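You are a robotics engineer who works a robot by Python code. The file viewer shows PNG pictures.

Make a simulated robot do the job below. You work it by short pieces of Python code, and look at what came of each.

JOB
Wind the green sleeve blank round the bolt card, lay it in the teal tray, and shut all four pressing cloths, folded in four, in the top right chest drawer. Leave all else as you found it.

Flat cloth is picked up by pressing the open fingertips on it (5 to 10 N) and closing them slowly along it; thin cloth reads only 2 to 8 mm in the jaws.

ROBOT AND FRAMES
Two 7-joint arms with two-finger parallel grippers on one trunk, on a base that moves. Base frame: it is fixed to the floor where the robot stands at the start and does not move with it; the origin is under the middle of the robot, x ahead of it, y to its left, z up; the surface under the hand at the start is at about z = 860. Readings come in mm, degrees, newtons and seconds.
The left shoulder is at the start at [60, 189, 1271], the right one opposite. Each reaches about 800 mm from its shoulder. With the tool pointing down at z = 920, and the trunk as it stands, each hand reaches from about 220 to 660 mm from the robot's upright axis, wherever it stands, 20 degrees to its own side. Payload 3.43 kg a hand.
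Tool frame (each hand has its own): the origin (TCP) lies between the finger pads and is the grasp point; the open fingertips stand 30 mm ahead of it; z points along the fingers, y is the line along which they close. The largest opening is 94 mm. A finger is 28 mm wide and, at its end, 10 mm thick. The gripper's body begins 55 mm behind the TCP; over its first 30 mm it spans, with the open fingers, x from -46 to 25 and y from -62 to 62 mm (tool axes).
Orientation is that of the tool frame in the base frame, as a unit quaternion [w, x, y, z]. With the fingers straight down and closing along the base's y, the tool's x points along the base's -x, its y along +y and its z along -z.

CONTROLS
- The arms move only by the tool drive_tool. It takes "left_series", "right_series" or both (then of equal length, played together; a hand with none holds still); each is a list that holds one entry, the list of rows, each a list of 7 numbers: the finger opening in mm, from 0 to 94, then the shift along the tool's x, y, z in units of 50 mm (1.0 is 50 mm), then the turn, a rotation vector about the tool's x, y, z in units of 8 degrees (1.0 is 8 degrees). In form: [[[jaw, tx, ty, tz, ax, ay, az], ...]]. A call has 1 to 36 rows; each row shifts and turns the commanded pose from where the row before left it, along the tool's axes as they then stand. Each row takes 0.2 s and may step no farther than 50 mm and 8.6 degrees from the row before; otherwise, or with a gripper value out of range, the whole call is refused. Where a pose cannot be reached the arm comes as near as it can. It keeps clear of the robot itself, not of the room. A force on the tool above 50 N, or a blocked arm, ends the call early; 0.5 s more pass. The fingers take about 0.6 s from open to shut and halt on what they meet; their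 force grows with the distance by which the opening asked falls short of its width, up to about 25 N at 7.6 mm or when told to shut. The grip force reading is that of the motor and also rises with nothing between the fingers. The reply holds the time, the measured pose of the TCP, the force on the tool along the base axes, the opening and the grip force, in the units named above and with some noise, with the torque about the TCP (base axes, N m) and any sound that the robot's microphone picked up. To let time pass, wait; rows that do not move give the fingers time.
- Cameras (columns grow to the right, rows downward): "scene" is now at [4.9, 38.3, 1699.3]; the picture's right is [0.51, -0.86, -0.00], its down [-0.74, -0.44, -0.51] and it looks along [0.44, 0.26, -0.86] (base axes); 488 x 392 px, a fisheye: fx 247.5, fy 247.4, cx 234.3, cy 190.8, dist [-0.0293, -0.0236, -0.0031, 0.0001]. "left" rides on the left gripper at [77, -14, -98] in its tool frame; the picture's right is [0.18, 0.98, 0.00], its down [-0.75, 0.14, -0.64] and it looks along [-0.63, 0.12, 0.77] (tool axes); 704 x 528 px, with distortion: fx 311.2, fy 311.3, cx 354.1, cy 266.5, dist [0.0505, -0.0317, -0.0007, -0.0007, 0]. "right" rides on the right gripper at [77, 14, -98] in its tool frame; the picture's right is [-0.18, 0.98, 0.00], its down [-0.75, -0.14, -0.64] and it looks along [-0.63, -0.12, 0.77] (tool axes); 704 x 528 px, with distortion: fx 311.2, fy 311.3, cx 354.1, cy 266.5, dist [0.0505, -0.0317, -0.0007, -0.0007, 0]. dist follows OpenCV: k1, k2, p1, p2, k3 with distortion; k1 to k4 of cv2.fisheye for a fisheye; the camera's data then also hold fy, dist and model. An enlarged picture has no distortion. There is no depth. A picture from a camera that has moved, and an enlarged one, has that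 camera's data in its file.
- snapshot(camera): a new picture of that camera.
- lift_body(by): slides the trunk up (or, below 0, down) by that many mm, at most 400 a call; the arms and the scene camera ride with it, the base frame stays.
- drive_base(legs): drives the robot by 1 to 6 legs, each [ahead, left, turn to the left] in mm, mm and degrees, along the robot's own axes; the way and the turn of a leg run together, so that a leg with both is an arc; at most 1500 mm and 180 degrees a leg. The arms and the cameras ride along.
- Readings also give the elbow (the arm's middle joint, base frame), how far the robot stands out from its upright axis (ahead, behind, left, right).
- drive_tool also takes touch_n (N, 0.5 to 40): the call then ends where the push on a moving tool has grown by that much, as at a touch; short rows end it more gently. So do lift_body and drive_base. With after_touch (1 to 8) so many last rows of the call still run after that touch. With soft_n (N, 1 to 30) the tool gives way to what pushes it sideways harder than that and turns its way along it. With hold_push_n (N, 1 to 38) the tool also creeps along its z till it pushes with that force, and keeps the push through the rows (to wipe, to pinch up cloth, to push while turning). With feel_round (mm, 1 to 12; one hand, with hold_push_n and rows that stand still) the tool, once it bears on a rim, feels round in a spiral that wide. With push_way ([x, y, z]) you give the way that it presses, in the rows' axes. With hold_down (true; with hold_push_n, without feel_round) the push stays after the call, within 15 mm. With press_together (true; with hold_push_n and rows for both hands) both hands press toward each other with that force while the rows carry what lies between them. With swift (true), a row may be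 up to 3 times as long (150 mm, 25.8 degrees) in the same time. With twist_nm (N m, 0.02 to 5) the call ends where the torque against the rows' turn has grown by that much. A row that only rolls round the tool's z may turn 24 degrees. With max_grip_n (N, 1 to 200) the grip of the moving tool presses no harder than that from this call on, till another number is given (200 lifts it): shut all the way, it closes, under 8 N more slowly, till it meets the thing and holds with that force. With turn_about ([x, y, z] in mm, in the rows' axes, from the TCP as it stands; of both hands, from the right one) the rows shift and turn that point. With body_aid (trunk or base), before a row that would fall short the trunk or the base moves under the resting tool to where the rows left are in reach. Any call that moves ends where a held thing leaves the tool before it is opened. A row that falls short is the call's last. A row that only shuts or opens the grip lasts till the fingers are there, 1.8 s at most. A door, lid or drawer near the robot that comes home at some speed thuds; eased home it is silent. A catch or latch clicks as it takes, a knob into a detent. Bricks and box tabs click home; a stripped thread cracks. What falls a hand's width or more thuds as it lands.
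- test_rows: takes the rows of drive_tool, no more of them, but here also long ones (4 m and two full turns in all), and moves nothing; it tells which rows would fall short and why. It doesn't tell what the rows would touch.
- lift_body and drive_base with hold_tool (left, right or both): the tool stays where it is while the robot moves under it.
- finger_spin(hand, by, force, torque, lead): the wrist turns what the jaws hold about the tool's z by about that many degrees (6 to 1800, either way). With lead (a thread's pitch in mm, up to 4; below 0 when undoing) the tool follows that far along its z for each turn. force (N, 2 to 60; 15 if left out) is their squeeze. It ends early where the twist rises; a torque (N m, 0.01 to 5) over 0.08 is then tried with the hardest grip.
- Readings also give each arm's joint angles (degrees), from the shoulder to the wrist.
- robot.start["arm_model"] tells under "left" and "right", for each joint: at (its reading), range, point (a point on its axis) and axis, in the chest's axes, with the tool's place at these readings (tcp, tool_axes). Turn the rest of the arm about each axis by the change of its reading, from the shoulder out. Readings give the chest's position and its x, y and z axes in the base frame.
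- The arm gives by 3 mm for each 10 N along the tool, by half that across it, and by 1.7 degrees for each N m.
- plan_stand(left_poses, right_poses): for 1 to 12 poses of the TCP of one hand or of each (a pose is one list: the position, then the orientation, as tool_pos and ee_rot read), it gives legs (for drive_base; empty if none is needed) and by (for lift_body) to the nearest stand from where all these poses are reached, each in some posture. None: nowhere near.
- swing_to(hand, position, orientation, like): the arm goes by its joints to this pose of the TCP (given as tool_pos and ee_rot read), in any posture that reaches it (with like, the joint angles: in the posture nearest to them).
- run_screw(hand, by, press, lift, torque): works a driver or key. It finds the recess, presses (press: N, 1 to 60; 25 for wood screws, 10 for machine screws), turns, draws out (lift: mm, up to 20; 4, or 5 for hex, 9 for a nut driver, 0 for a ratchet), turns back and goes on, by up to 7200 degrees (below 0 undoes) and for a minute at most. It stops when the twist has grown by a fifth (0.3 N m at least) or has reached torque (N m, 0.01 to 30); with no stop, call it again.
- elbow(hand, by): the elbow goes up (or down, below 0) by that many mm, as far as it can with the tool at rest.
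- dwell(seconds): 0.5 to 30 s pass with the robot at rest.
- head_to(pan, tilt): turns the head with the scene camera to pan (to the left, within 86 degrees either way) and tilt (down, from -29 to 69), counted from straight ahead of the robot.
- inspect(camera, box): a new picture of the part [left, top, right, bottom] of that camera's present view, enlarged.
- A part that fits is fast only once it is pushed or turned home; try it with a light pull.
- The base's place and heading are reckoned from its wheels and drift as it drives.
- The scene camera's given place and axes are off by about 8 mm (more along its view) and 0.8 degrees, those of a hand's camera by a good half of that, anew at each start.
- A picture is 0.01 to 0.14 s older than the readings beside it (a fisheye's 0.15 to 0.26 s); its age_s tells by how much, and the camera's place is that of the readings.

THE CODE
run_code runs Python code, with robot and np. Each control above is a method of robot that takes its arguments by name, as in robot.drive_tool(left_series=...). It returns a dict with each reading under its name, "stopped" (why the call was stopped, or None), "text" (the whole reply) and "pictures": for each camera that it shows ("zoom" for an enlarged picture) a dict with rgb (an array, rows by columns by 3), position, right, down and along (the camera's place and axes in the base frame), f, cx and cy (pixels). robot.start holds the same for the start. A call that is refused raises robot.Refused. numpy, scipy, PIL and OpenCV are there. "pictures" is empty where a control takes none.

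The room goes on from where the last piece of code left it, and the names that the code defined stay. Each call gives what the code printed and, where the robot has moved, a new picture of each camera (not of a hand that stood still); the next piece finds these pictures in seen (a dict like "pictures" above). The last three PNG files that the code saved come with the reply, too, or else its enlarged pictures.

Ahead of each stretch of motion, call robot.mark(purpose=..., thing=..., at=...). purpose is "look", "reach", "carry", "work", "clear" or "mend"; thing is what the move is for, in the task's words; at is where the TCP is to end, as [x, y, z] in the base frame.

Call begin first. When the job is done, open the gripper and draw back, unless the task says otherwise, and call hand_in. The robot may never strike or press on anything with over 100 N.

Request:
begin()

```text
The code runs in /workdir/runs/start0.
clock: 0.0
left_tool_pos: [411.0, 230.9, 1107.7]
left_ee_rot: [0.004, 0.003, 1.0, 0.001]
left_force: [0.0, 0.0, 0.0]
left_torque: [0.0, 0.0, 0.0]
left_width: 94.0
left_finger_force: 0.1
left_joint angles: [6.7, 19.1, 19.0, 109.8, -0.1, 31.5, -7.0]
left_elbow: [236.1, 210.1, 1525.1]
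right_tool_pos: [342.4, -82.9, 1067.3]
right_ee_rot: [0.004, -0.002, 1.0, 0.002]
right_force: [0.0, 0.0, 0.0]
right_torque: [0.0, 0.0, 0.0]
right_width: 94.0
right_finger_force: 0.1
right_joint angles: [-20.6, 16.9, 25.2, 119.1, 0.1, 18.3, 20.3]
right_elbow: [226.9, -126.0, 1518.1]
trunk travel left (down, up): [-843.0, 147.0]
robot x, y, heading: [2.5, 0.2, 0.0]
stands out: [460.0, 230.0, 290.0, 270.0]
chest position: [1.9, 0.6, 1271.0]
chest axes: [[1.0, 0.0, -0.0014], [0.0, 1.0, -0.0005], [0.0014, 0.0005, 1.0]]
head pan, tilt: [31.0, 59.2]
at 0 s; pictures: scene, right, left
```

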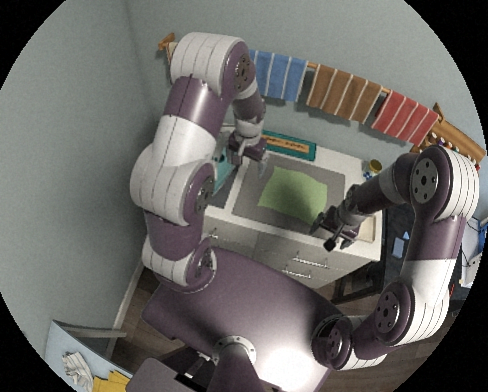

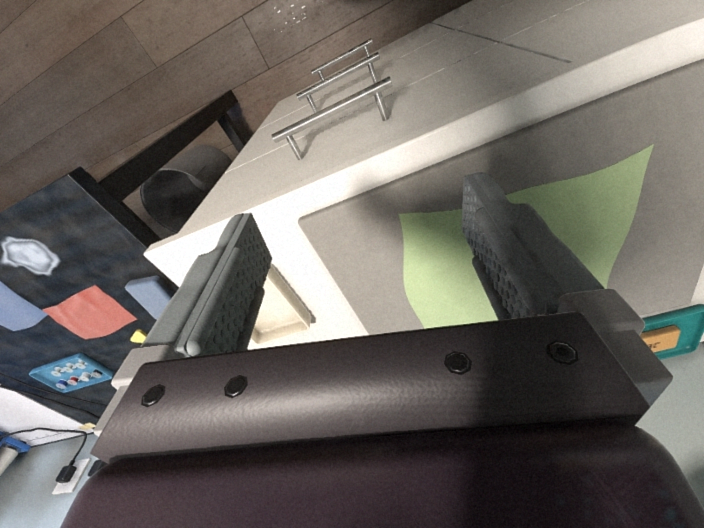

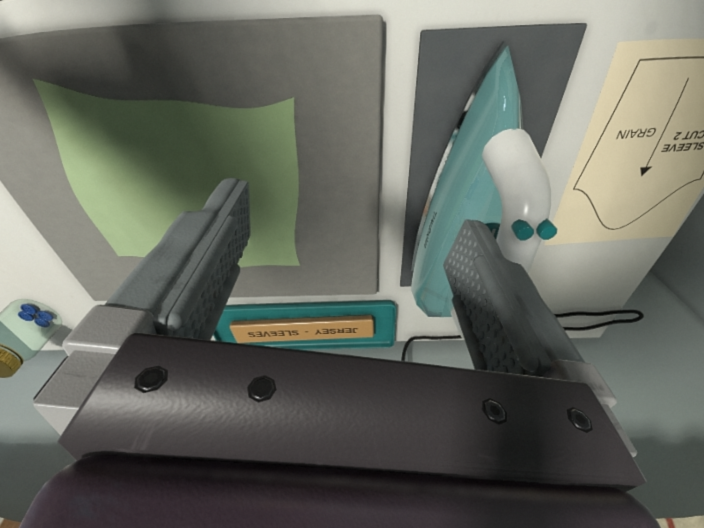

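```python
import numpy as np, cv2, json
from PIL import Image
print(robot.start.keys())
for k,v in robot.start['pictures'].items():
    print(k,{kk:(vv if kk!='rgb' else vv.shape) for kk,vv in v.items()})
print(robot.start['arm_model'])
r=robot.inspect(camera='scene',box=[140,20,320,165])
Image.fromarray(r['pictures']['zoom']['rgb']).save('a.png')
print({kk:(vv if kk!='rgb' else vv.shape) for kk,vv in r['pictures']['zoom'].items()})
r=robot.inspect(camera='scene',box=[290,40,488,200])
Image.fromarray(r['pictures']['zoom']['rgb']).save('b.png')
r=robot.inspect(camera='scene',box=[200,120,400,300])
Image.fromarray(r['pictures']['zoom']['rgb']).save('c.png')
```

```text
dict_keys(['stopped', 'text', 'clock', 'left_tool_pos', 'left_ee_rot', 'left_force', 'left_torque', 'left_width', 'left_finger_force', 'left_joint angles', 'left_elbow', 'right_tool_pos', 'right_ee_rot', 'right_force', 'right_torque', 'right_width', 'right_finger_force', 'right_joint angles', 'right_elbow', 'trunk travel left (down, up)', 'robot x, y, heading', 'stands out', 'chest position', 'chest axes', 'head pan, tilt', 'pictures', 'arm_model'])
scene {'position': array([   4.9,   38.3, 1699.3]), 'right': array([ 5.144e-01, -8.576e-01, -3.000e-04]), 'down': array([-0.7376, -0.4422, -0.5102]), 'along': array([ 0.4374,  0.2627, -0.86  ]), 'f': 247.5, 'cx': 234.3, 'cy': 190.8, 'fy': 247.4, 'dist': array([-0.0293, -0.0236, -0.0031,  0.0001]), 'model': 'fisheye', 'age_s': 0.166, 'rgb': (392, 488, 3)}
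right {'position': array([ 264.7,  -68.1, 1164.4]), 'right': array([0.1813, 0.9834, 0.0033]), 'down': array([ 0.7501, -0.1405,  0.6462]), 'along': array([ 0.636 , -0.1147, -0.7631]), 'f': 311.2, 'cx': 354.1, 'cy': 266.5, 'fy': 311.3, 'dist': array([ 0.0505, -0.0317, -0.0007, -0.0007,  0.    ]), 'model': 'radial', 'age_s': 0.021, 'rgb': (528, 704, 3)}
left {'position': array([ 333. ,  217.1, 1205.2]), 'right': array([-1.777e-01,  9.841e-01,  2.000e-04]), 'down': array([0.7504, 0.1354, 0.6471]), 'along': array([ 0.6368,  0.1151, -0.7624]), 'f': 311.2, 'cx': 354.1, 'cy': 266.5, 'fy': 311.3, 'dist': array([ 0.0505, -0.0317, -0.0007, -0.0007,  0.    ]), 'model': 'radial', 'age_s': 0.05, 'rgb': (528, 704, 3)}
{'left': {'at': [6.74, 19.14, 19.02, 109.82, -0.15, 31.53, -6.96], 'range': [[-129.0, 129.0], [-18.0, 155.0], [-26.0, 95.0], [2.0, 147.0], [-164.0, 164.0], [-115.0, 55.0], [-172.0, 172.0]], 'point': [[58.4, 188.3, -99.4], [58.2, 188.3, 0.6], [109.7, 194.3, 150.6], [234.1, 209.0, 254.2], [308.9, 217.8, 199.3], [406.0, 229.4, 43.5], [406.6, 229.6, -26.5]], 'axis': [[-0.0014, -0.0005, 1.0], [-0.1174, 0.9931, 0.0003], [-0.1174, 0.9931, 0.0003], [-0.1174, 0.9931, 0.0003], [-0.5277, -0.0626, 0.8471], [-0.1153, 0.9933, 0.0016], [-0.0097, -0.0028, 0.9999]], 'slides': [False, False, False, False, False, False, False], 'tcp': [408.0, 229.9, -161.5], 'tool_axes': [[-0.9999, 0.0059, -0.0097], [0.0059, 1.0, 0.0028], [0.0097, 0.0028, -0.9999]]}, 'right': {'at': [-20.57, 16.87, 25.17, 119.13, 0.06, 18.34, 20.31], 'range': [[-129.0, 129.0], [-18.0, 155.0], [-26.0, 95.0], [2.0, 147.0], [-164.0, 164.0], [-115.0, 55.0], [-172.0, 172.0]], 'point': [[58.4, -189.4, -99.6], [58.2, -189.4, 0.4], [101.1, -173.3, 152.4], [224.7, -126.9, 247.3], [281.6, -105.6, 176.6], [337.5, -84.6, 2.6], [338.1,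 -84.4, -67.4]], 'axis': [[0.0014, 0.0005, -1.0], [-0.3513, 0.9363, -0.0001], [-0.3513, 0.9363, -0.0001], [-0.3513, 0.9363, -0.0001], [0.3035, 0.1138, -0.946], [-0.3504, 0.9366, 0.0003], [0.0093, 0.0038, -0.9999]], 'slides': [False, False, False, False, False, False, False], 'tcp': [339.4, -83.9, -202.4], 'tool_axes': [[-1.0, -0.0035, -0.0093], [-0.0035, 1.0, 0.0037], [0.0093, 0.0038, -0.9999]]}}
{'position': array([   4.9,   38.3, 1699.3]), 'right': array([ 5.144e-01, -8.576e-01, -3.000e-04]), 'down': array([-0.7376, -0.4422, -0.5102]), 'along': array([ 0.4374,  0.2627, -0.86  ]), 'f': 503.9, 'cx': 257.5, 'cy': 503.6, 'age_s': 0.166, 'rgb': (488, 488, 3)}
at 0 s; pictures: a.png, b.png, c.png
```

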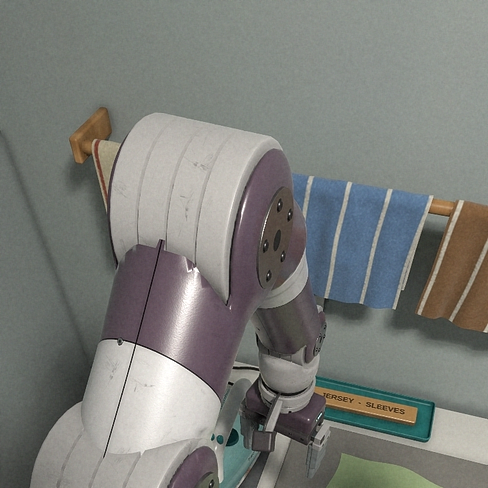

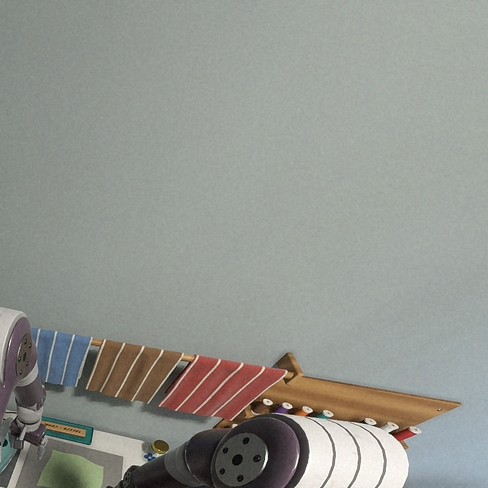

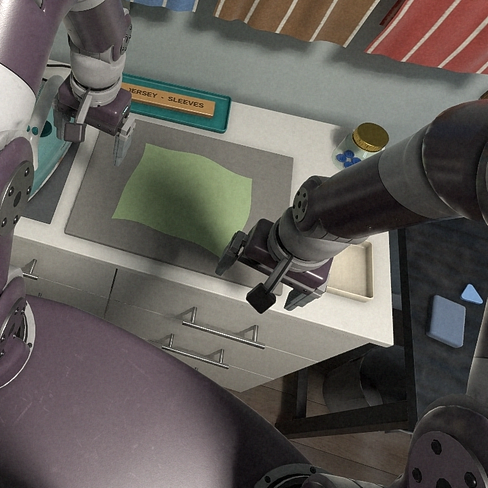

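```python
from scipy.spatial.transform import Rotation as Rot
def ray(p,u,v):
    u=float(u);v=float(v)
    fx=p['f'];fy=p.get('fy',fx)
    K=np.array([[fx,0,p['cx']],[0,fy,p['cy']],[0,0,1.]])
    m=p.get('model')
    if m=='fisheye':
        xd=(u-p['cx'])/fx; yd=(v-p['cy'])/fy
        td=np.hypot(xd,yd); k=p['dist']; t=td
        for i in range(30):
            t=t-(t*(1+k[0]*t**2+k[1]*t**4+k[2]*t**6+k[3]*t**8)-td)/(1+3*k[0]*t**2+5*k[1]*t**4+7*k[2]*t**6+9*k[3]*t**8)
        s=np.sin(t)/max(td,1e-9)
        d=np.array([xd*s,yd*s,np.cos(t)])
    elif m=='radial':
        x,y=cv2.undistortPoints(np.array([[[u,v]]]),K,np.array(p['dist']))[0,0]
        d=np.array([x,y,1.])
    else:
        d=np.array([(u-p['cx'])/fx,(v-p['cy'])/fy,1.])
    w=d[0]*np.array(p['right'])+d[1]*np.array(p['down'])+d[2]*np.array(p['along'])
    return np.array(p['position'],float),w/np.linalg.norm(w)
def onplane(p,u,v,val,axis=2):
    o,d=ray(p,u,v); return o+d*(val-o[axis])/d[axis]
def proj(p,X):
    X=np.atleast_2d(np.array(X,float))-np.array(p['position'])
    c=np.stack([X@p['right'],X@p['down'],X@p['along']],1)
    fx=p['f'];fy=p.get('fy',fx);m=p.get('model')
    if m=='fisheye':
        r=np.hypot(c[:,0],c[:,1]);t=np.arctan2(r,c[:,2]);k=p['dist']
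        td=t*(1+k[0]*t**2+k[1]*t**4+k[2]*t**6+k[3]*t**8)
        x=c[:,0]/r*td;y=c[:,1]/r*td
    else:
        x=c[:,0]/c[:,2];y=c[:,1]/c[:,2]
        if m=='radial':
            k=p['dist'];r2=x*x+y*y;s=1+k[0]*r2+k[1]*r2**2
            x,y=x*s+2*k[2]*x*y+k[3]*(r2+2*x*x),y*s+k[2]*(r2+2*y*y)+2*k[3]*x*y
    return np.stack([fx*x+p['cx'],fy*y+p['cy']],1)
def tri(*obs):
    A=np.zeros((3,3));b=np.zeros(3);rs=[]
    for p,u,v in obs:
        o,d=ray(p,u,v);M=np.eye(3)-np.outer(d,d);A+=M;b+=M@o;rs.append((o,M))
    X=np.linalg.solve(A,b)
    return X.round(1),[round(float(np.linalg.norm(M@(X-o))),1) for o,M in rs]
def zoom(cam,box,name=None):
    r=robot.inspect(camera=cam,box=box);p=r['pictures']['zoom']
    if name: Image.fromarray(p['rgb']).save(name)
    return p
def ortho(p,x0,x1,y0,y1,z,s=2,name=None,grid=50):
    # top view: up = +x, right = -y
    xs=np.arange(x1,x0,-1/s);ys=np.arange(y1,y0,-1/s)
    XX,YY=np.meshgrid(xs,ys,indexing='ij')
    uv=proj(p,np.stack([XX.ravel(),YY.ravel(),np.full(XX.size,z)],1)).astype(np.float32).reshape(*XX.shape,2)
    im=cv2.remap(p['rgb'],uv[...,0],uv[...,1],cv2.INTER_CUBIC)
    im=np.ascontiguousarray(im)
    if grid:
        ov=im.copy()
        for x in range(int(np.ceil(x0/grid))*grid,int(x1)+1,grid):
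            r=int(round((x1-x)*s));cv2.line(ov,(0,r),(im.shape[1],r),(255,255,0),1);cv2.putText(im,str(x),(2,r-2),0,0.4,(255,0,0),1)
        for y in range(int(np.ceil(y0/grid))*grid,int(y1)+1,grid):
            c=int(round((y1-y)*s));cv2.line(ov,(c,0),(c,im.shape[0]),(255,255,0),1);cv2.putText(im,str(y),(c+2,12),0,0.4,(255,0,0),1)
        im=cv2.addWeighted(im,0.7,ov,0.3,0)
    if name: Image.fromarray(im).save(name)
    return im
S=robot.start['pictures']
ortho(S['left'],250,850,-400,550,860,1.2,'a.png')
ortho(S['right'],200,850,-450,400,860,1.2,'b.png')
ortho(S['scene'],200,850,-450,550,860,1.2,'c.png')
```

```text
at 0 s; pictures: a.png, b.png, c.png
```

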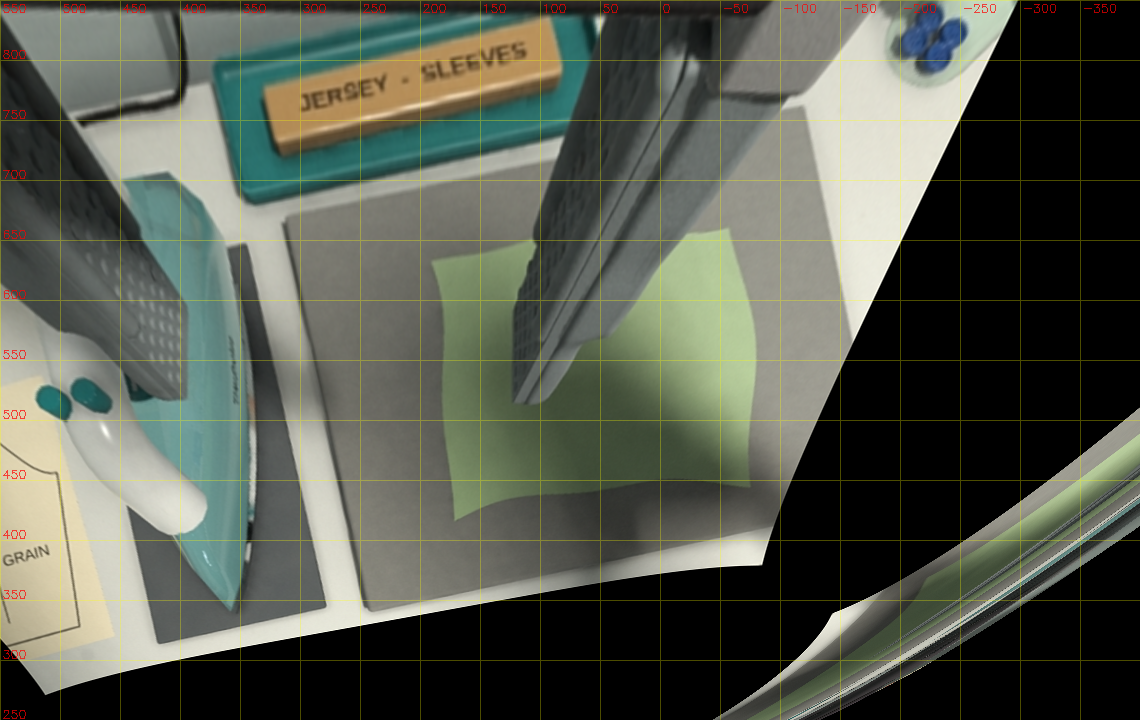

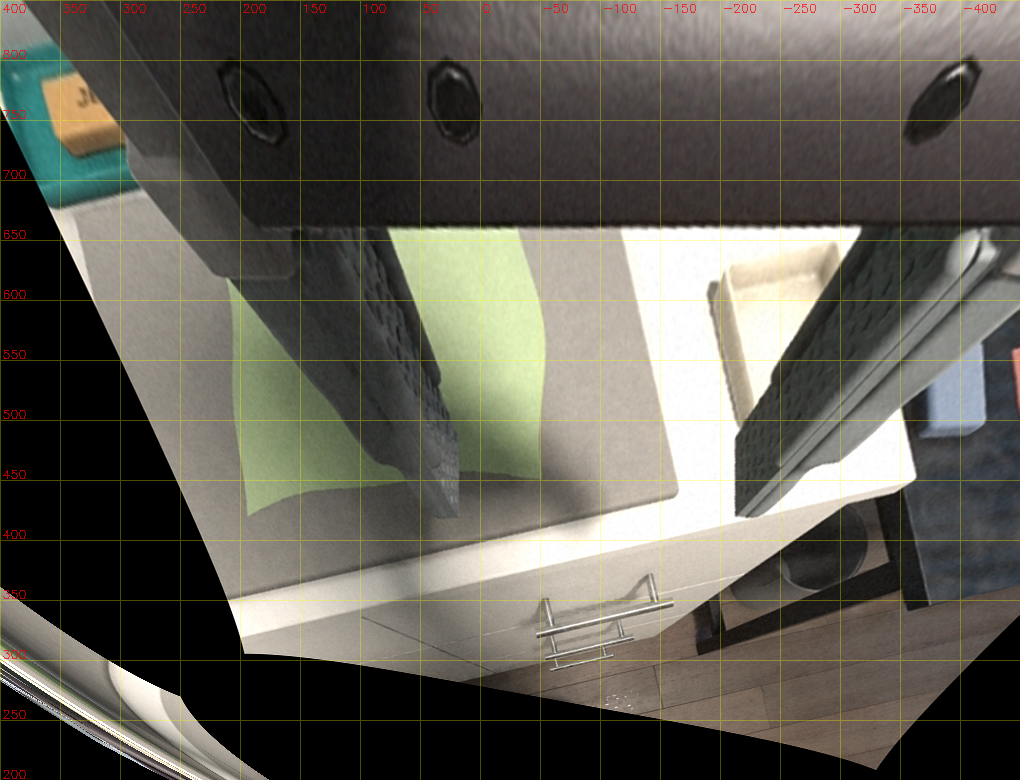

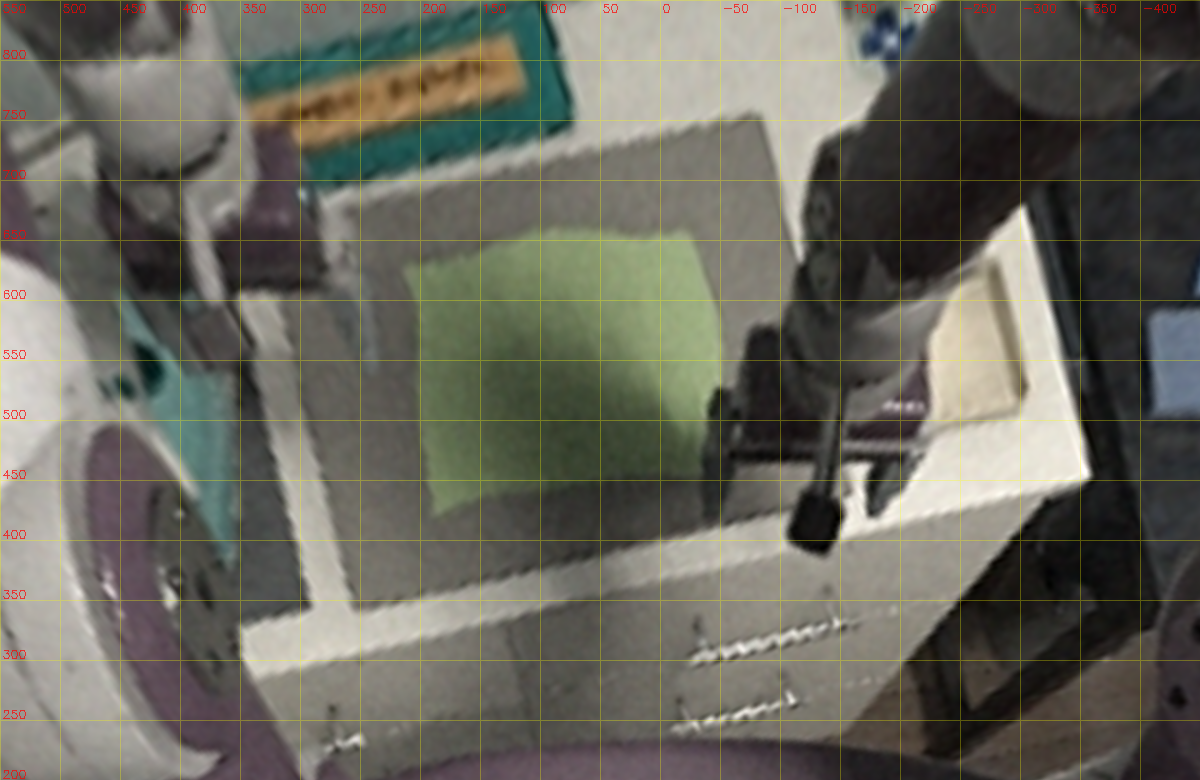

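```python
print(tri((S['left'],293.5,97.5),(S['right'],654,145)))
print(tri((S['left'],33.5,79.5),(S['right'],400,213)))
zl=zoom('left',[180,270,420,400],'a.png')
zr=zoom('right',[250,20,450,170],'b.png')
zs=zoom('scene',[240,120,330,175],'c.png')
for z in (zl,zr,zs): print({k:v for k,v in z.items() if k!='rgb'})
```

```text
(array([410.5, 174.9, 883.5]), [0.6, 0.6])
(array([435.7, -51.1, 886.4]), [0.9, 0.9])
{'position': array([ 333. ,  217.1, 1205.2]), 'right': array([-1.777e-01,  9.841e-01,  2.000e-04]), 'down': array([0.7504, 0.1354, 0.6471]), 'along': array([ 0.6368,  0.1151, -0.7624]), 'f': 922.3, 'cx': 509.0, 'cy': 61.0, 'age_s': 0.05}
{'position': array([ 264.7,  -68.1, 1164.4]), 'right': array([0.1813, 0.9834, 0.0033]), 'down': array([ 0.7501, -0.1405,  0.6462]), 'along': array([ 0.636 , -0.1147, -0.7631]), 'f': 1105.1, 'cx': 366.0, 'cy': 860.6, 'age_s': 0.021}
{'position': array([   4.9,   38.3, 1699.3]), 'right': array([ 5.144e-01, -8.576e-01, -3.000e-04]), 'down': array([-0.7376, -0.4422, -0.5102]), 'along': array([ 0.4374,  0.2627, -0.86  ]), 'f': 1217.9, 'cx': -28.4, 'cy': 473.8, 'age_s': 0.166}
at 0 s; pictures: a.png, b.png, c.png
```

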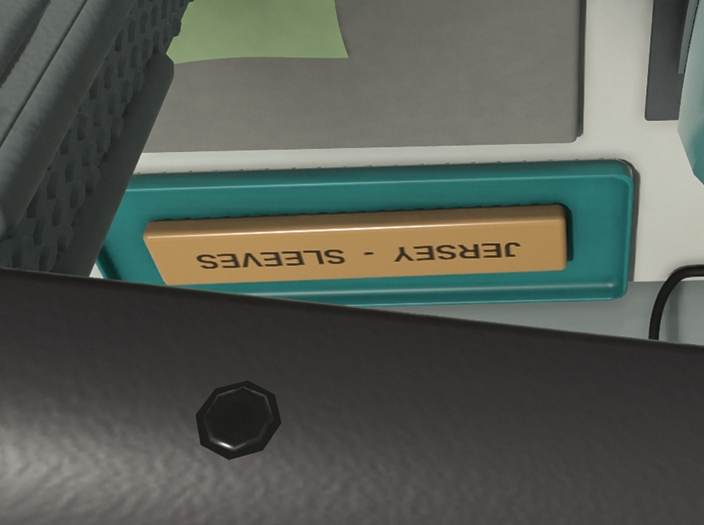

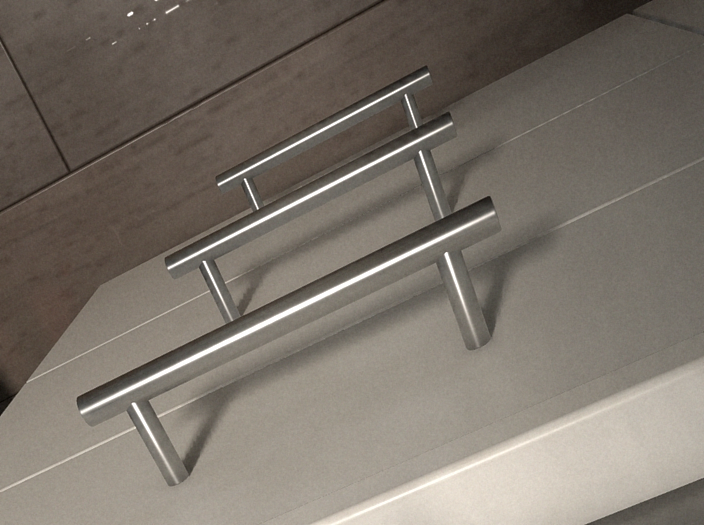

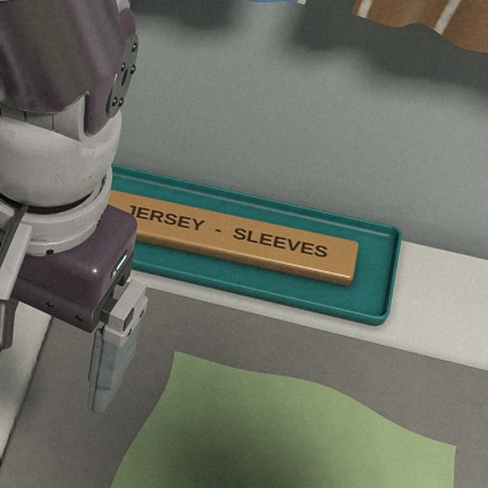

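```python
robot.mark(purpose='look',thing='pressing cloths on the rail and the chest top',at=[342,-83,1067])
r=robot.head_to(pan=3,tilt=42)
print(r['text'])
S1=r['pictures']
z1=zoom('scene',[90,70,250,210],'a.png')
z2=zoom('scene',[190,70,350,210],'b.png')
z3=zoom('scene',[150,170,330,320],'c.png')
```

```text
clock: 1.3
left_tool_pos: [411.2, 230.9, 1107.8]
left_ee_rot: [0.003, 0.003, 1.0, 0.001]
left_force: [0.0, 0.0, -0.1]
left_torque: [0.0, 0.0, 0.0]
left_width: 94.0
left_finger_force: 0.0
left_joint angles: [6.7, 19.2, 19.0, 109.7, -0.1, 31.7, -7.0]
left_elbow: [236.1, 210.1, 1525.1]
right_tool_pos: [342.6, -82.9, 1067.6]
right_ee_rot: [0.003, -0.002, 1.0, 0.001]
right_force: [0.1, 0.0, -0.1]
right_torque: [0.0, 0.01, -0.01]
right_width: 94.0
right_finger_force: 0.1
right_joint angles: [-20.6, 16.9, 25.1, 119.1, 0.0, 18.5, 20.3]
right_elbow: [226.9, -126.0, 1518.1]
trunk travel left (down, up): [-843.0, 147.0]
robot x, y, heading: [2.5, 0.2, 0.0]
stands out: [460.0, 230.0, 290.0, 270.0]
chest position: [1.9, 0.6, 1271.0]
chest axes: [[1.0, 0.0, -0.0014], [0.0, 1.0, -0.0005], [0.0014, 0.0005, 1.0]]
head pan, tilt: [3.1, 42.0]
at 1 s; pictures: scene, a.png, b.png, c.png
```

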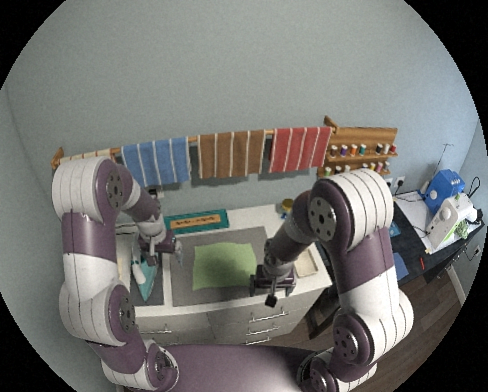

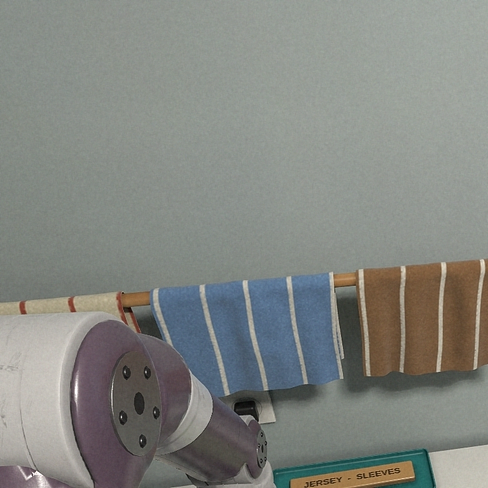

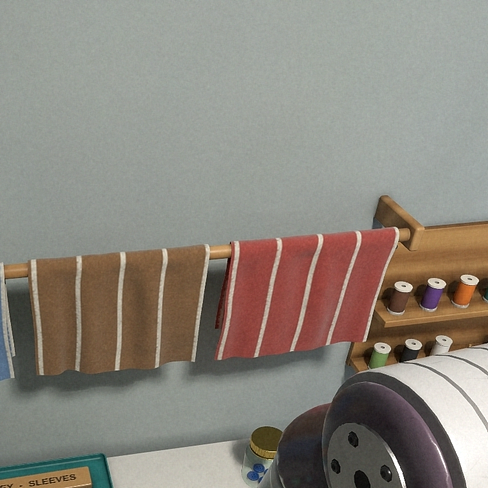

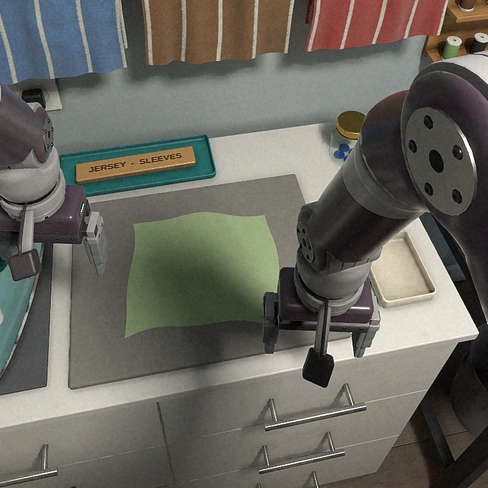

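```python
z1=zoom('scene',[115,125,200,200],'a.png')
z2=zoom('scene',[190,115,275,190],'b.png')
z3=zoom('scene',[260,110,345,185],'c.png')
for z in (z1,z2,z3): print({k:v for k,v in z.items() if k!='rgb'})
for zz in (860,870,880,885):
    a=onplane(S['left'],383,16,zz);b=onplane(S['left'],378,293,zz);c=onplane(S['left'],95,299,zz)
    d=onplane(S['right'],298,219,zz)
    print(zz,a.round(),b.round(),c.round(),d.round(),np.degrees(np.arctan2((b-a)[1],(b-a)[0])),np.degrees(np.arctan2((c-b)[0],-(c-b)[1])),np.degrees(np.arctan2((d-a)[0],-(d-a)[1])),np.linalg.norm(c-b),np.linalg.norm(d-a))
```

```text
{'position': array([  33.7,    5.7, 1724.1]), 'right': array([ 5.320e-02, -9.986e-01,  4.000e-04]), 'down': array([-0.6696, -0.036 , -0.7419]), 'along': array([ 0.7408,  0.0392, -0.6705]), 'f': 1202.7, 'cx': 655.5, 'cy': 400.2, 'age_s': 0.166}
{'position': array([  33.7,    5.7, 1724.1]), 'right': array([ 5.320e-02, -9.986e-01,  4.000e-04]), 'down': array([-0.6696, -0.036 , -0.7419]), 'along': array([ 0.7408,  0.0392, -0.6705]), 'f': 1355.4, 'cx': 254.5, 'cy': 463.7, 'age_s': 0.166}
{'position': array([  33.7,    5.7, 1724.1]), 'right': array([ 5.320e-02, -9.986e-01,  4.000e-04]), 'down': array([-0.6696, -0.036 , -0.7419]), 'along': array([ 0.7408,  0.0392, -0.6705]), 'f': 1212.8, 'cx': -126.8, 'cy': 482.7, 'age_s': 0.166}
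860 [341. 244. 860.] [668. 316. 860.] [ 759. -117.  860.] [ 438. -163.  860.] 12.399486451177344 11.829012667755684 13.351377089072738 441.96586747170113 418.5526543134998
870 [341. 243. 870.] [659. 313. 870.] [ 747. -107.  870.] [ 432. -160.  870.] 12.399486451177339 11.829012667755679 12.741669957390837 429.1626847523587 413.51762511722825
880 [340. 242. 880.] [649. 310. 880.] [734. -97. 880.] [ 426. -157.  880.] 12.399486451177339 11.829012667755672 12.117004891670776 416.3595020330162 408.53057349130233
885 [340. 242. 885.] [644. 309. 885.] [728. -93. 885.] [ 423. -156.  885.] 12.399486451177342 11.829012667755686 11.798937330481335 409.95791067334494 406.05559235000214
at 1 s; pictures: a.png, b.png, c.png
```

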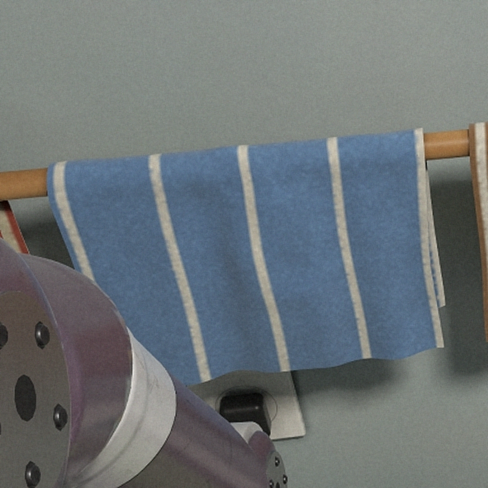

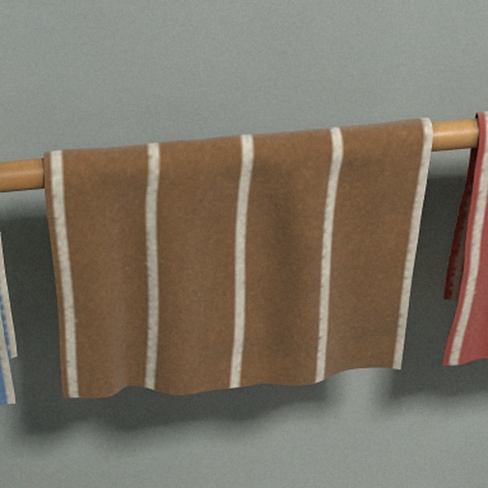

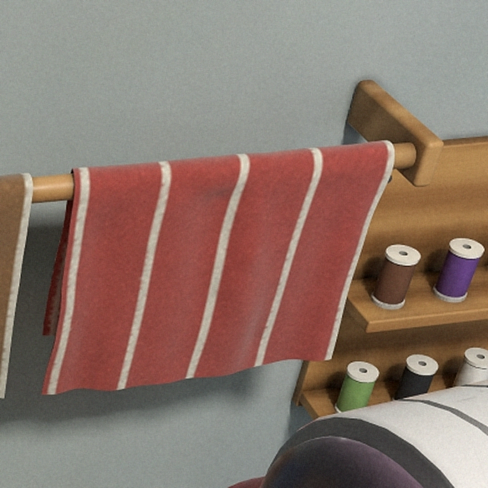

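```python
TH=np.radians(12.0)
def setframe(th,org=(0,0,0)):
    global TH,RC,ORG
    TH=th;ORG=np.array(org,float)
    RC=np.array([[np.cos(TH),-np.sin(TH),0],[np.sin(TH),np.cos(TH),0],[0,0,1]])
setframe(TH)
def C(X): return (np.array(X,float)-ORG)@RC
def B(X): return RC@np.array(X,float)+ORG
def cam(p):
    q=dict(p);q['position']=C(p['position'])
    for k in('right','down','along'): q[k]=np.array(p[k])@RC
    return q
Lc=cam(S['left']);Rc=cam(S['right']);Sc=cam(S1['scene'])
ortho(Lc,330,860,-330,500,883,1.3,'a.png')
zs2=zoom('scene',[155,185,335,325],'b.png')
ortho(cam(zs2),300,860,-480,300,880,1.3,'c.png')
print('handle',onplane(cam(zr),84,410,760),onplane(cam(zr),492,212,760))
```

```text
Traceback (most recent call last):
  File "code6", line 14, in <module>
    Lc=cam(S['left']);Rc=cam(S['right']);Sc=cam(S1['scene'])
                                                ~~^^^^^^^^^
KeyError: 'scene'
at 1 s; pictures: none, as the robot has not moved
```

```python
def snap(c): return robot.snapshot(camera=c)['pictures'][c]
S1={'scene':snap('scene')}
Lc=cam(S['left']);Rc=cam(S['right']);Sc=cam(S1['scene'])
ortho(Lc,330,860,-330,500,883,1.3,'a.png')
zs2=zoom('scene',[155,185,335,325],'b.png')
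ortho(cam(zs2),300,860,-480,300,880,1.3,'c.png')
print('handle',onplane(cam(zr),84,410,760),onplane(cam(zr),492,212,760))
```

```text
handle [ 328.8194199  -263.59597976  760.        ] [ 325.60438591 -109.90967474  760.        ]
at 1 s; pictures: a.png, b.png, c.png
```

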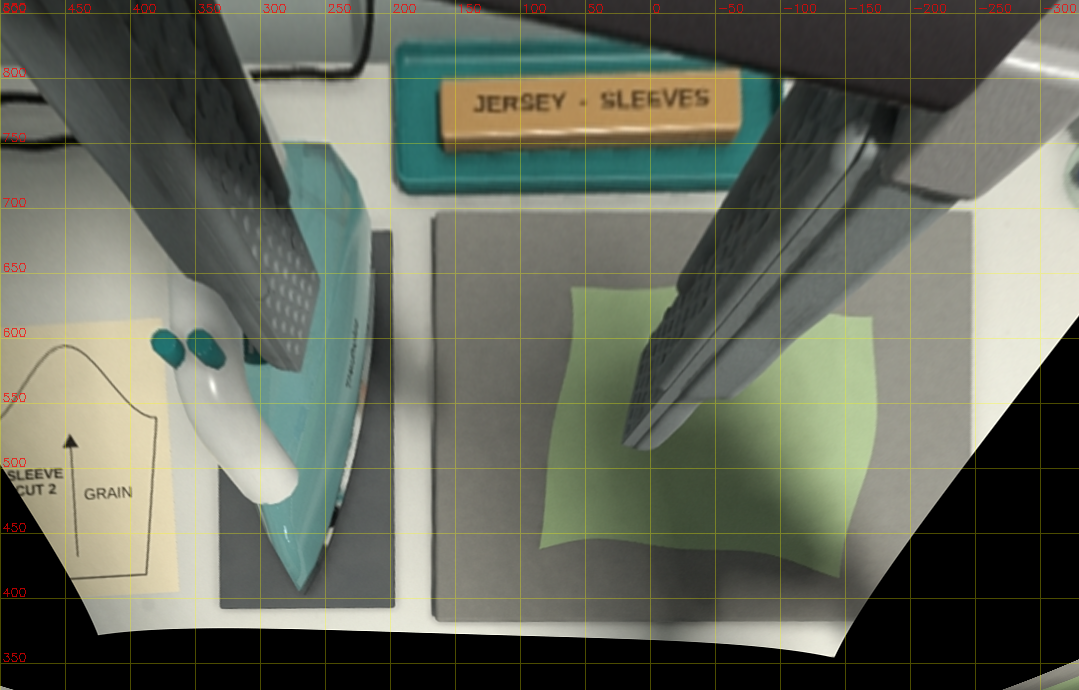

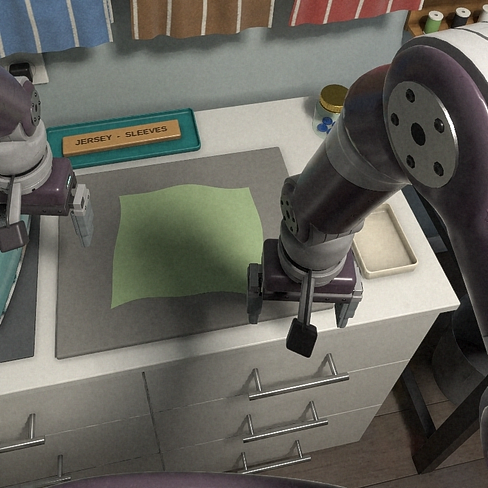

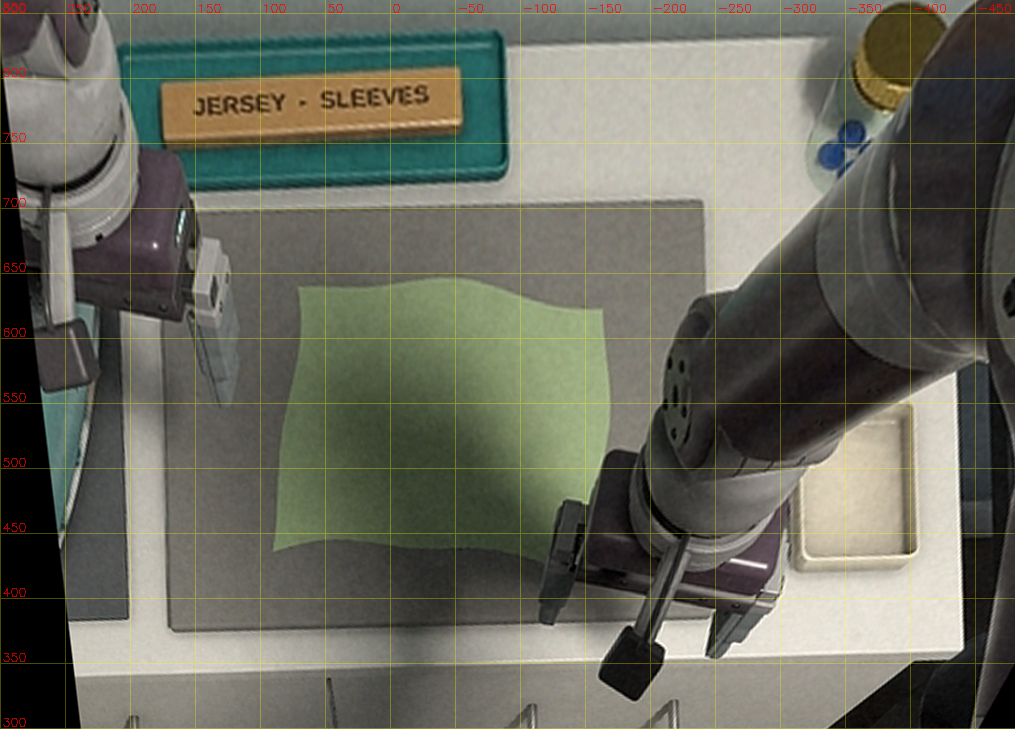

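```python
Z1,Z2,Z3=cam(z1),cam(z2),cam(z3)
for uw in (810,830):
    print('wall',uw,'bracket wall end top',onplane(Z3,365,82,uw,0).round())
for z in (1200,1220,1240,1260):
    print(z,'front end',onplane(Z3,435,143,z).round(),'wall end',onplane(Z3,365,82,z).round())
for ur in (700,720,740,760):
    print('rail u',ur)
    print(' rail',onplane(Z1,0,185,ur,0).round(),onplane(Z1,445,144,ur,0).round(),onplane(Z2,455,134,ur,0).round(),onplane(Z3,405,155,ur,0).round())
    print(' brown top',onplane(Z2,45,170,ur-10,0).round(),onplane(Z2,433,135,ur-10,0).round(),'hem',onplane(Z2,64,397,ur-10,0).round(),onplane(Z2,401,369,ur-10,0).round())
    print(' blue top',onplane(Z1,48,180,ur-10,0).round(),onplane(Z1,425,145,ur-10,0).round(),'hem',onplane(Z1,444,347,ur-10,0).round(),onplane(Z1,446,305,ur+10,0).round())
    print(' red top',onplane(Z3,74,187,ur-10,0).round(),onplane(Z3,394,158,ur-10,0).round(),'hem',onplane(Z3,43,394,ur-10,0).round(),onplane(Z3,333,359,ur-10,0).round(),onplane(Z3,43,334,ur+10,0).round())
zb=zoom('left',[600,490,704,528],'a.png')
zb2=zoom('left',[0,490,104,528],'b.png')
zc=zoom('left',[215,300,385,350],'c.png')
print(cam(zc))
```

```text
wall 810 bracket wall end top [ 810. -482. 1353.]
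wall 830 bracket wall end top [ 830. -495. 1343.]
1200 front end [ 993. -684. 1200.] wall end [1129. -680. 1200.]
1220 front end [ 956. -658. 1220.] wall end [1088. -654. 1220.]
1240 front end [ 920. -632. 1240.] wall end [1046. -628. 1240.]
1260 front end [ 883. -606. 1260.] wall end [1004. -602. 1260.]
rail u 700
 rail [ 700.  286. 1341.] [ 700.   24. 1345.] [ 700. -221. 1349.] [ 700. -457. 1353.]
 brown top [ 690.    9. 1353.] [ 690. -205. 1356.] hem [ 690.   14. 1196.] [ 690. -199. 1192.]
 blue top [ 690.  255. 1348.] [ 690.   36. 1351.] hem [ 690.   43. 1194.] [ 710.   39. 1215.]
 red top [ 690. -231. 1354.] [ 690. -443. 1357.] hem [ 690. -227. 1192.] [ 690. -444. 1198.] [ 710. -229. 1230.]
rail u 720
 rail [ 720.  295. 1330.] [ 720.   25. 1334.] [ 720. -228. 1338.] [ 720. -471. 1342.]
 brown top [ 710.    9. 1341.] [ 710. -211. 1344.] hem [ 710.   14. 1180.] [ 710. -205. 1176.]
 blue top [ 710.  263. 1336.] [ 710.   37. 1340.] hem [ 710.   44. 1178.] [ 730.   40. 1200.]
 red top [ 710. -238. 1343.] [ 710. -456. 1346.] hem [ 710. -234. 1176.] [ 710. -458. 1182.] [ 730. -236. 1215.]
rail u 740
 rail [ 740.  303. 1318.] [ 740.   26. 1323.] [ 740. -234. 1327.] [ 740. -484. 1331.]
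 brown top [ 730.   10. 1330.] [ 730. -217. 1333.] hem [ 730.   15. 1164.] [ 730. -211. 1159.]
 blue top [ 730.  270. 1325.] [ 730.   38. 1329.] hem [ 730.   46. 1162.] [ 750.   41. 1185.]
 red top [ 730. -245. 1332.] [ 730. -470. 1335.] hem [ 730. -241. 1160.] [ 730. -471. 1166.] [ 750. -242. 1200.]
rail u 760
 rail [ 760.  312. 1307.] [ 760.   27. 1311.] [ 760. -241. 1316.] [ 760. -498. 1320.]
 brown top [ 750.   10. 1319.] [ 750. -224. 1322.] hem [ 750.   15. 1148.] [ 750. -217. 1143.]
 blue top [ 750.  278. 1314.] [ 750.   39. 1317.] hem [ 750.   47. 1146.] [ 770.   42. 1170.]
 red top [ 750. -252. 1321.] [ 750. -483. 1324.] hem [ 750. -248. 1143.] [ 750. -485. 1150.] [ 770. -249. 1186.]
{'position': array([ 371.25203816,  143.0380864 , 1205.3       ]), 'right': array([0.03078907, 0.99954096, 0.        ]), 'down': array([ 0.76278167, -0.02350487,  0.6462    ]), 'along': array([ 0.64585153, -0.02001751, -0.7631    ]), 'f': 1299.8, 'cx': 574.9, 'cy': 19.2, 'age_s': 0.049, 'rgb': array([[[ 61,  65,  64],
        [ 58,  62,  60],
        [ 59,  64,  62],
        ...,
        [186, 186, 175],
        [186, 188, 176],
        [188, 188, 176]],

       [[ 56,  61,  59],
        [ 56,  62,  60],
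        [ 59,  64,  62],
        ...,
        [186, 185, 175],
        [187, 187, 175],
        [186, 187, 176]],

       [[ 56,  62,  59],
        [ 58,  63,  61],
        [ 57,  63,  61],
        ...,
        [186, 185, 175],
        [186, 186, 176],
        [186, 185, 175]],

       ...,

       [[ 84,  81,  78],
        [ 84,  81,  79],
        [ 85,  82,  80],
        ...,
        [ 57,  54,  54],
        [ 57,  54,  54],
        [ 58,  54,  54]],

       [[ 83,  80,  78],
        [ 84,  81,  79],
        [ 84,  81,  79],
        ...,
        [ 57,  55,  55],
        [ 57,  54,  54],
        [ 58,  54,  54]],

       [[ 83,  80,  78],
        [ 82,  79,  77],
        [ 84,  81,  79],
        ...,
        [ 56,  53,  53],
        [ 56,  53,  54],
        [ 58,  54,  54]]], shape=(525, 704, 3), dtype=uint8)}
at 1 s; pictures: a.png, b.png, c.png
```

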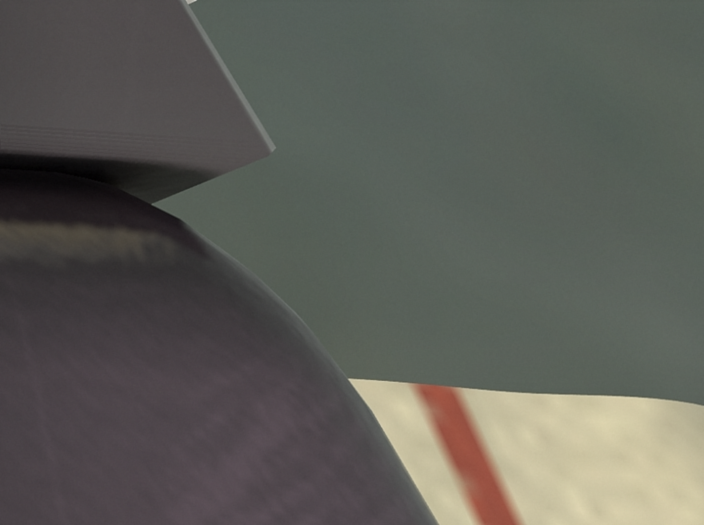

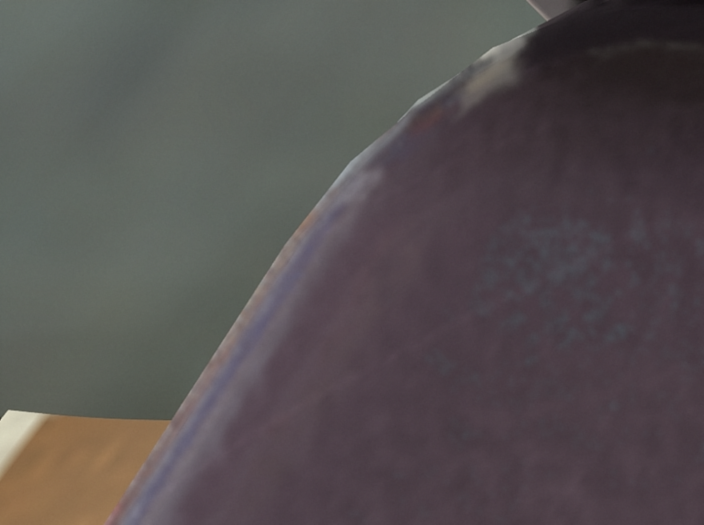

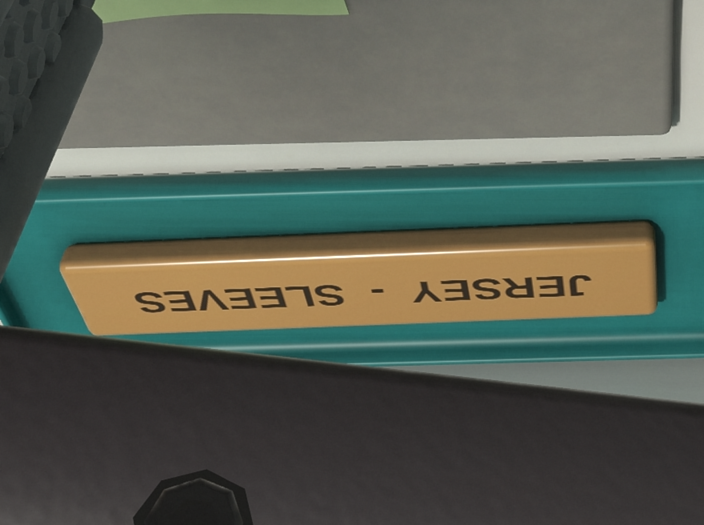

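```python
print('brown hem stripe',tri((cam(zb2),45,417),(Z2,78,397)))
ZC=cam(zc)
print('card near right top',tri((ZC,60,264),(cam(zs),352,277)))
print('card far right top',tri((ZC,92,334),(cam(zs),359,242)))
for z in (892,897):
    P=[onplane(ZC,*q,z) for q in [(60,264),(92,334),(655,314),(654,241)]]
    print(np.round(P,1),np.linalg.norm(P[0]-P[3]),np.linalg.norm(P[1]-P[2]),np.linalg.norm(P[0]-P[1]),np.linalg.norm(P[2]-P[3]))
    print('bottom edge',onplane(ZC,650,221,P[3][0],0))
AM=robot.start['arm_model']
def fk(side,q,full=False):
    m=AM[side];R=np.eye(3);t=np.zeros(3);pts=[];axs=[]
    for i in range(7):
        p=R@np.array(m['point'][i])+t;a=R@np.array(m['axis'][i]);a/=np.linalg.norm(a)
        pts.append(p);axs.append(a)
        Ri=Rot.from_rotvec(a*np.radians(q[i]-m['at'][i])).as_matrix()
        R=Ri@R;t=Ri@(t-p)+p
    T=R@np.array(m['tcp'])+t;A=R@np.array(m['tool_axes']).T
    return (T,A,np.array(pts),np.array(axs)) if full else (T,A)
for s in('left','right'):
    print(s,fk(s,AM[s]['at']));print(fk(s,[0]*7,True)[:3])
print(Rot.from_quat(np.roll(robot.start['left_ee_rot'],-1)).as_matrix())
```

```text
brown hem stripe (array([ 596.9,  -19.9, 1208. ]), [54.0, 54.0])
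card near right top (array([733.6, -50.2, 910.7]), [3.7, 3.7])
card far right top (array([773.6, -49.3, 911.1]), [3.4, 3.4])
[[750.9 -62.3 892. ]
 [794.3 -62.  892. ]
 [788.3 161.5 892. ]
 [744.6 160.7 892. ]] 223.1023025994108 223.57671124190767 43.39237579180957 43.76301534720837
bottom edge [744.56767878 159.64836978 882.31563915]
[[744.9 -59.  897. ]
 [787.6 -58.8 897. ]
 [781.7 161.2 897. ]
 [738.6 160.4 897. ]] 219.54178069389832 220.00861818027494 42.69987059245096 43.06459505759428
bottom edge [738.6098805  159.38328386 887.47019327]
left (array([ 408. ,  229.9, -161.5]), array([[-0.9999,  0.0059,  0.0097],
       [ 0.0059,  1.    ,  0.0028],
       [-0.0097,  0.0028, -0.9999]]))
(array([ 57.17486122, 187.87790012, 793.60232104]), array([[ 9.99963498e-01,  1.14847824e-04, -1.35953294e-03],
       [-1.42073791e-04,  1.00002120e+00, -4.24252177e-04],
       [ 1.37601190e-03,  4.81951430e-04,  9.99949955e-01]]), array([[ 5.84000000e+01,  1.88300000e+02, -9.94000000e+01],
       [ 5.82062829e+01,  1.88306696e+02,  6.00012144e-01],
       [ 5.80145328e+01,  1.88189953e+02,  1.59307919e+02],
       [ 9.25068920e+01,  1.88141926e+02,  3.18162207e+02],
       [ 5.77624097e+01,  1.88041565e+02,  4.04645158e+02],
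       [ 5.74663485e+01,  1.88029311e+02,  5.88592222e+02],
       [ 5.74492520e+01,  1.88012673e+02,  6.58595075e+02]]))
right (array([ 339.4,  -83.9, -202.4]), array([[-1.    , -0.0035,  0.0093],
       [-0.0035,  1.    ,  0.0038],
       [-0.0093,  0.0037, -0.9999]]))
(array([  57.20730321, -189.7546188 ,  793.54187431]), array([[ 1.00004840e+00,  5.10785536e-05, -1.40403989e-03],
       [-8.60737817e-05,  1.00001288e+00, -3.52153834e-04],
       [ 1.38991783e-03,  4.20071333e-04,  9.99949421e-01]]), array([[ 5.84000000e+01, -1.89400000e+02, -9.96000000e+01],
       [ 5.82213929e+01, -1.89382107e+02,  4.00038897e-01],
       [ 5.79742430e+01, -1.89460905e+02,  1.59156307e+02],
       [ 9.24883412e+01, -1.89516421e+02,  3.18042128e+02],
       [ 5.78106307e+01, -1.89589452e+02,  4.04570973e+02],
       [ 5.74685317e+01, -1.89625262e+02,  5.88532087e+02],
       [ 5.74411957e+01, -1.89693869e+02,  6.58534906e+02]]))
[[-0.99995     0.00599184  0.00800579]
 [ 0.00600784  0.99998     0.00197595]
 [-0.00799379  0.00202395 -0.999966  ]]
at 1 s; pictures: none, as the robot has not moved
```

```python
print('brown hem right corner',tri((cam(zb2),8,411),(Z2,401,369)))
def quat(A): return np.roll(Rot.from_matrix(A).as_quat(),1)
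def mat(q): return Rot.from_quat(np.roll(np.array(q,float),-1)).as_matrix()
DOWN=np.diag([-1.,1,-1])
def Rz(d): return Rot.from_euler('z',d,degrees=True).as_matrix()
def Ry(d): return Rot.from_euler('y',d,degrees=True).as_matrix()
def Rx(d): return Rot.from_euler('x',d,degrees=True).as_matrix()
def ori(yaw=0,fwd=0,side=0):
    # chest frame: yaw about vertical, then fingers lean toward +u by fwd, toward +v by side
    return Rx(side)@Ry(-fwd)@Rz(yaw)@DOWN
def pose7(P,A): return list(map(float,B(P)))+list(map(float,quat(RC@A)))
for f in (0,15,30):
    r=robot.plan_stand(left_poses=[pose7([765,48,915],ori(90,f))]);print(f,r['text'])
    r=robot.plan_stand(left_poses=[pose7([765,48,915],ori(-90,f))]);print(f,r['text'])
```

```text
brown hem right corner (array([ 747.5, -219.6, 1140.4]), [4.4, 4.4])
0 legs: [[0.0, 75.0, 0.0], [0.0, 0.0, -60.0]]
by: -100.0
0 legs: [[0.0, 75.0, 0.0], [0.0, 0.0, -60.0]]
by: -100.0
15 legs: [[0.0, 75.0, 0.0], [0.0, 0.0, -60.0]]
by: -100.0
15 legs: [[0.0, 75.0, 0.0], [0.0, 0.0, -60.0]]
by: -100.0
30 legs: [[75.0, 0.0, 0.0]]
by: -200.0
30 legs: [[75.0, 0.0, 0.0]]
by: -200.0
at 1 s; pictures: scene
```

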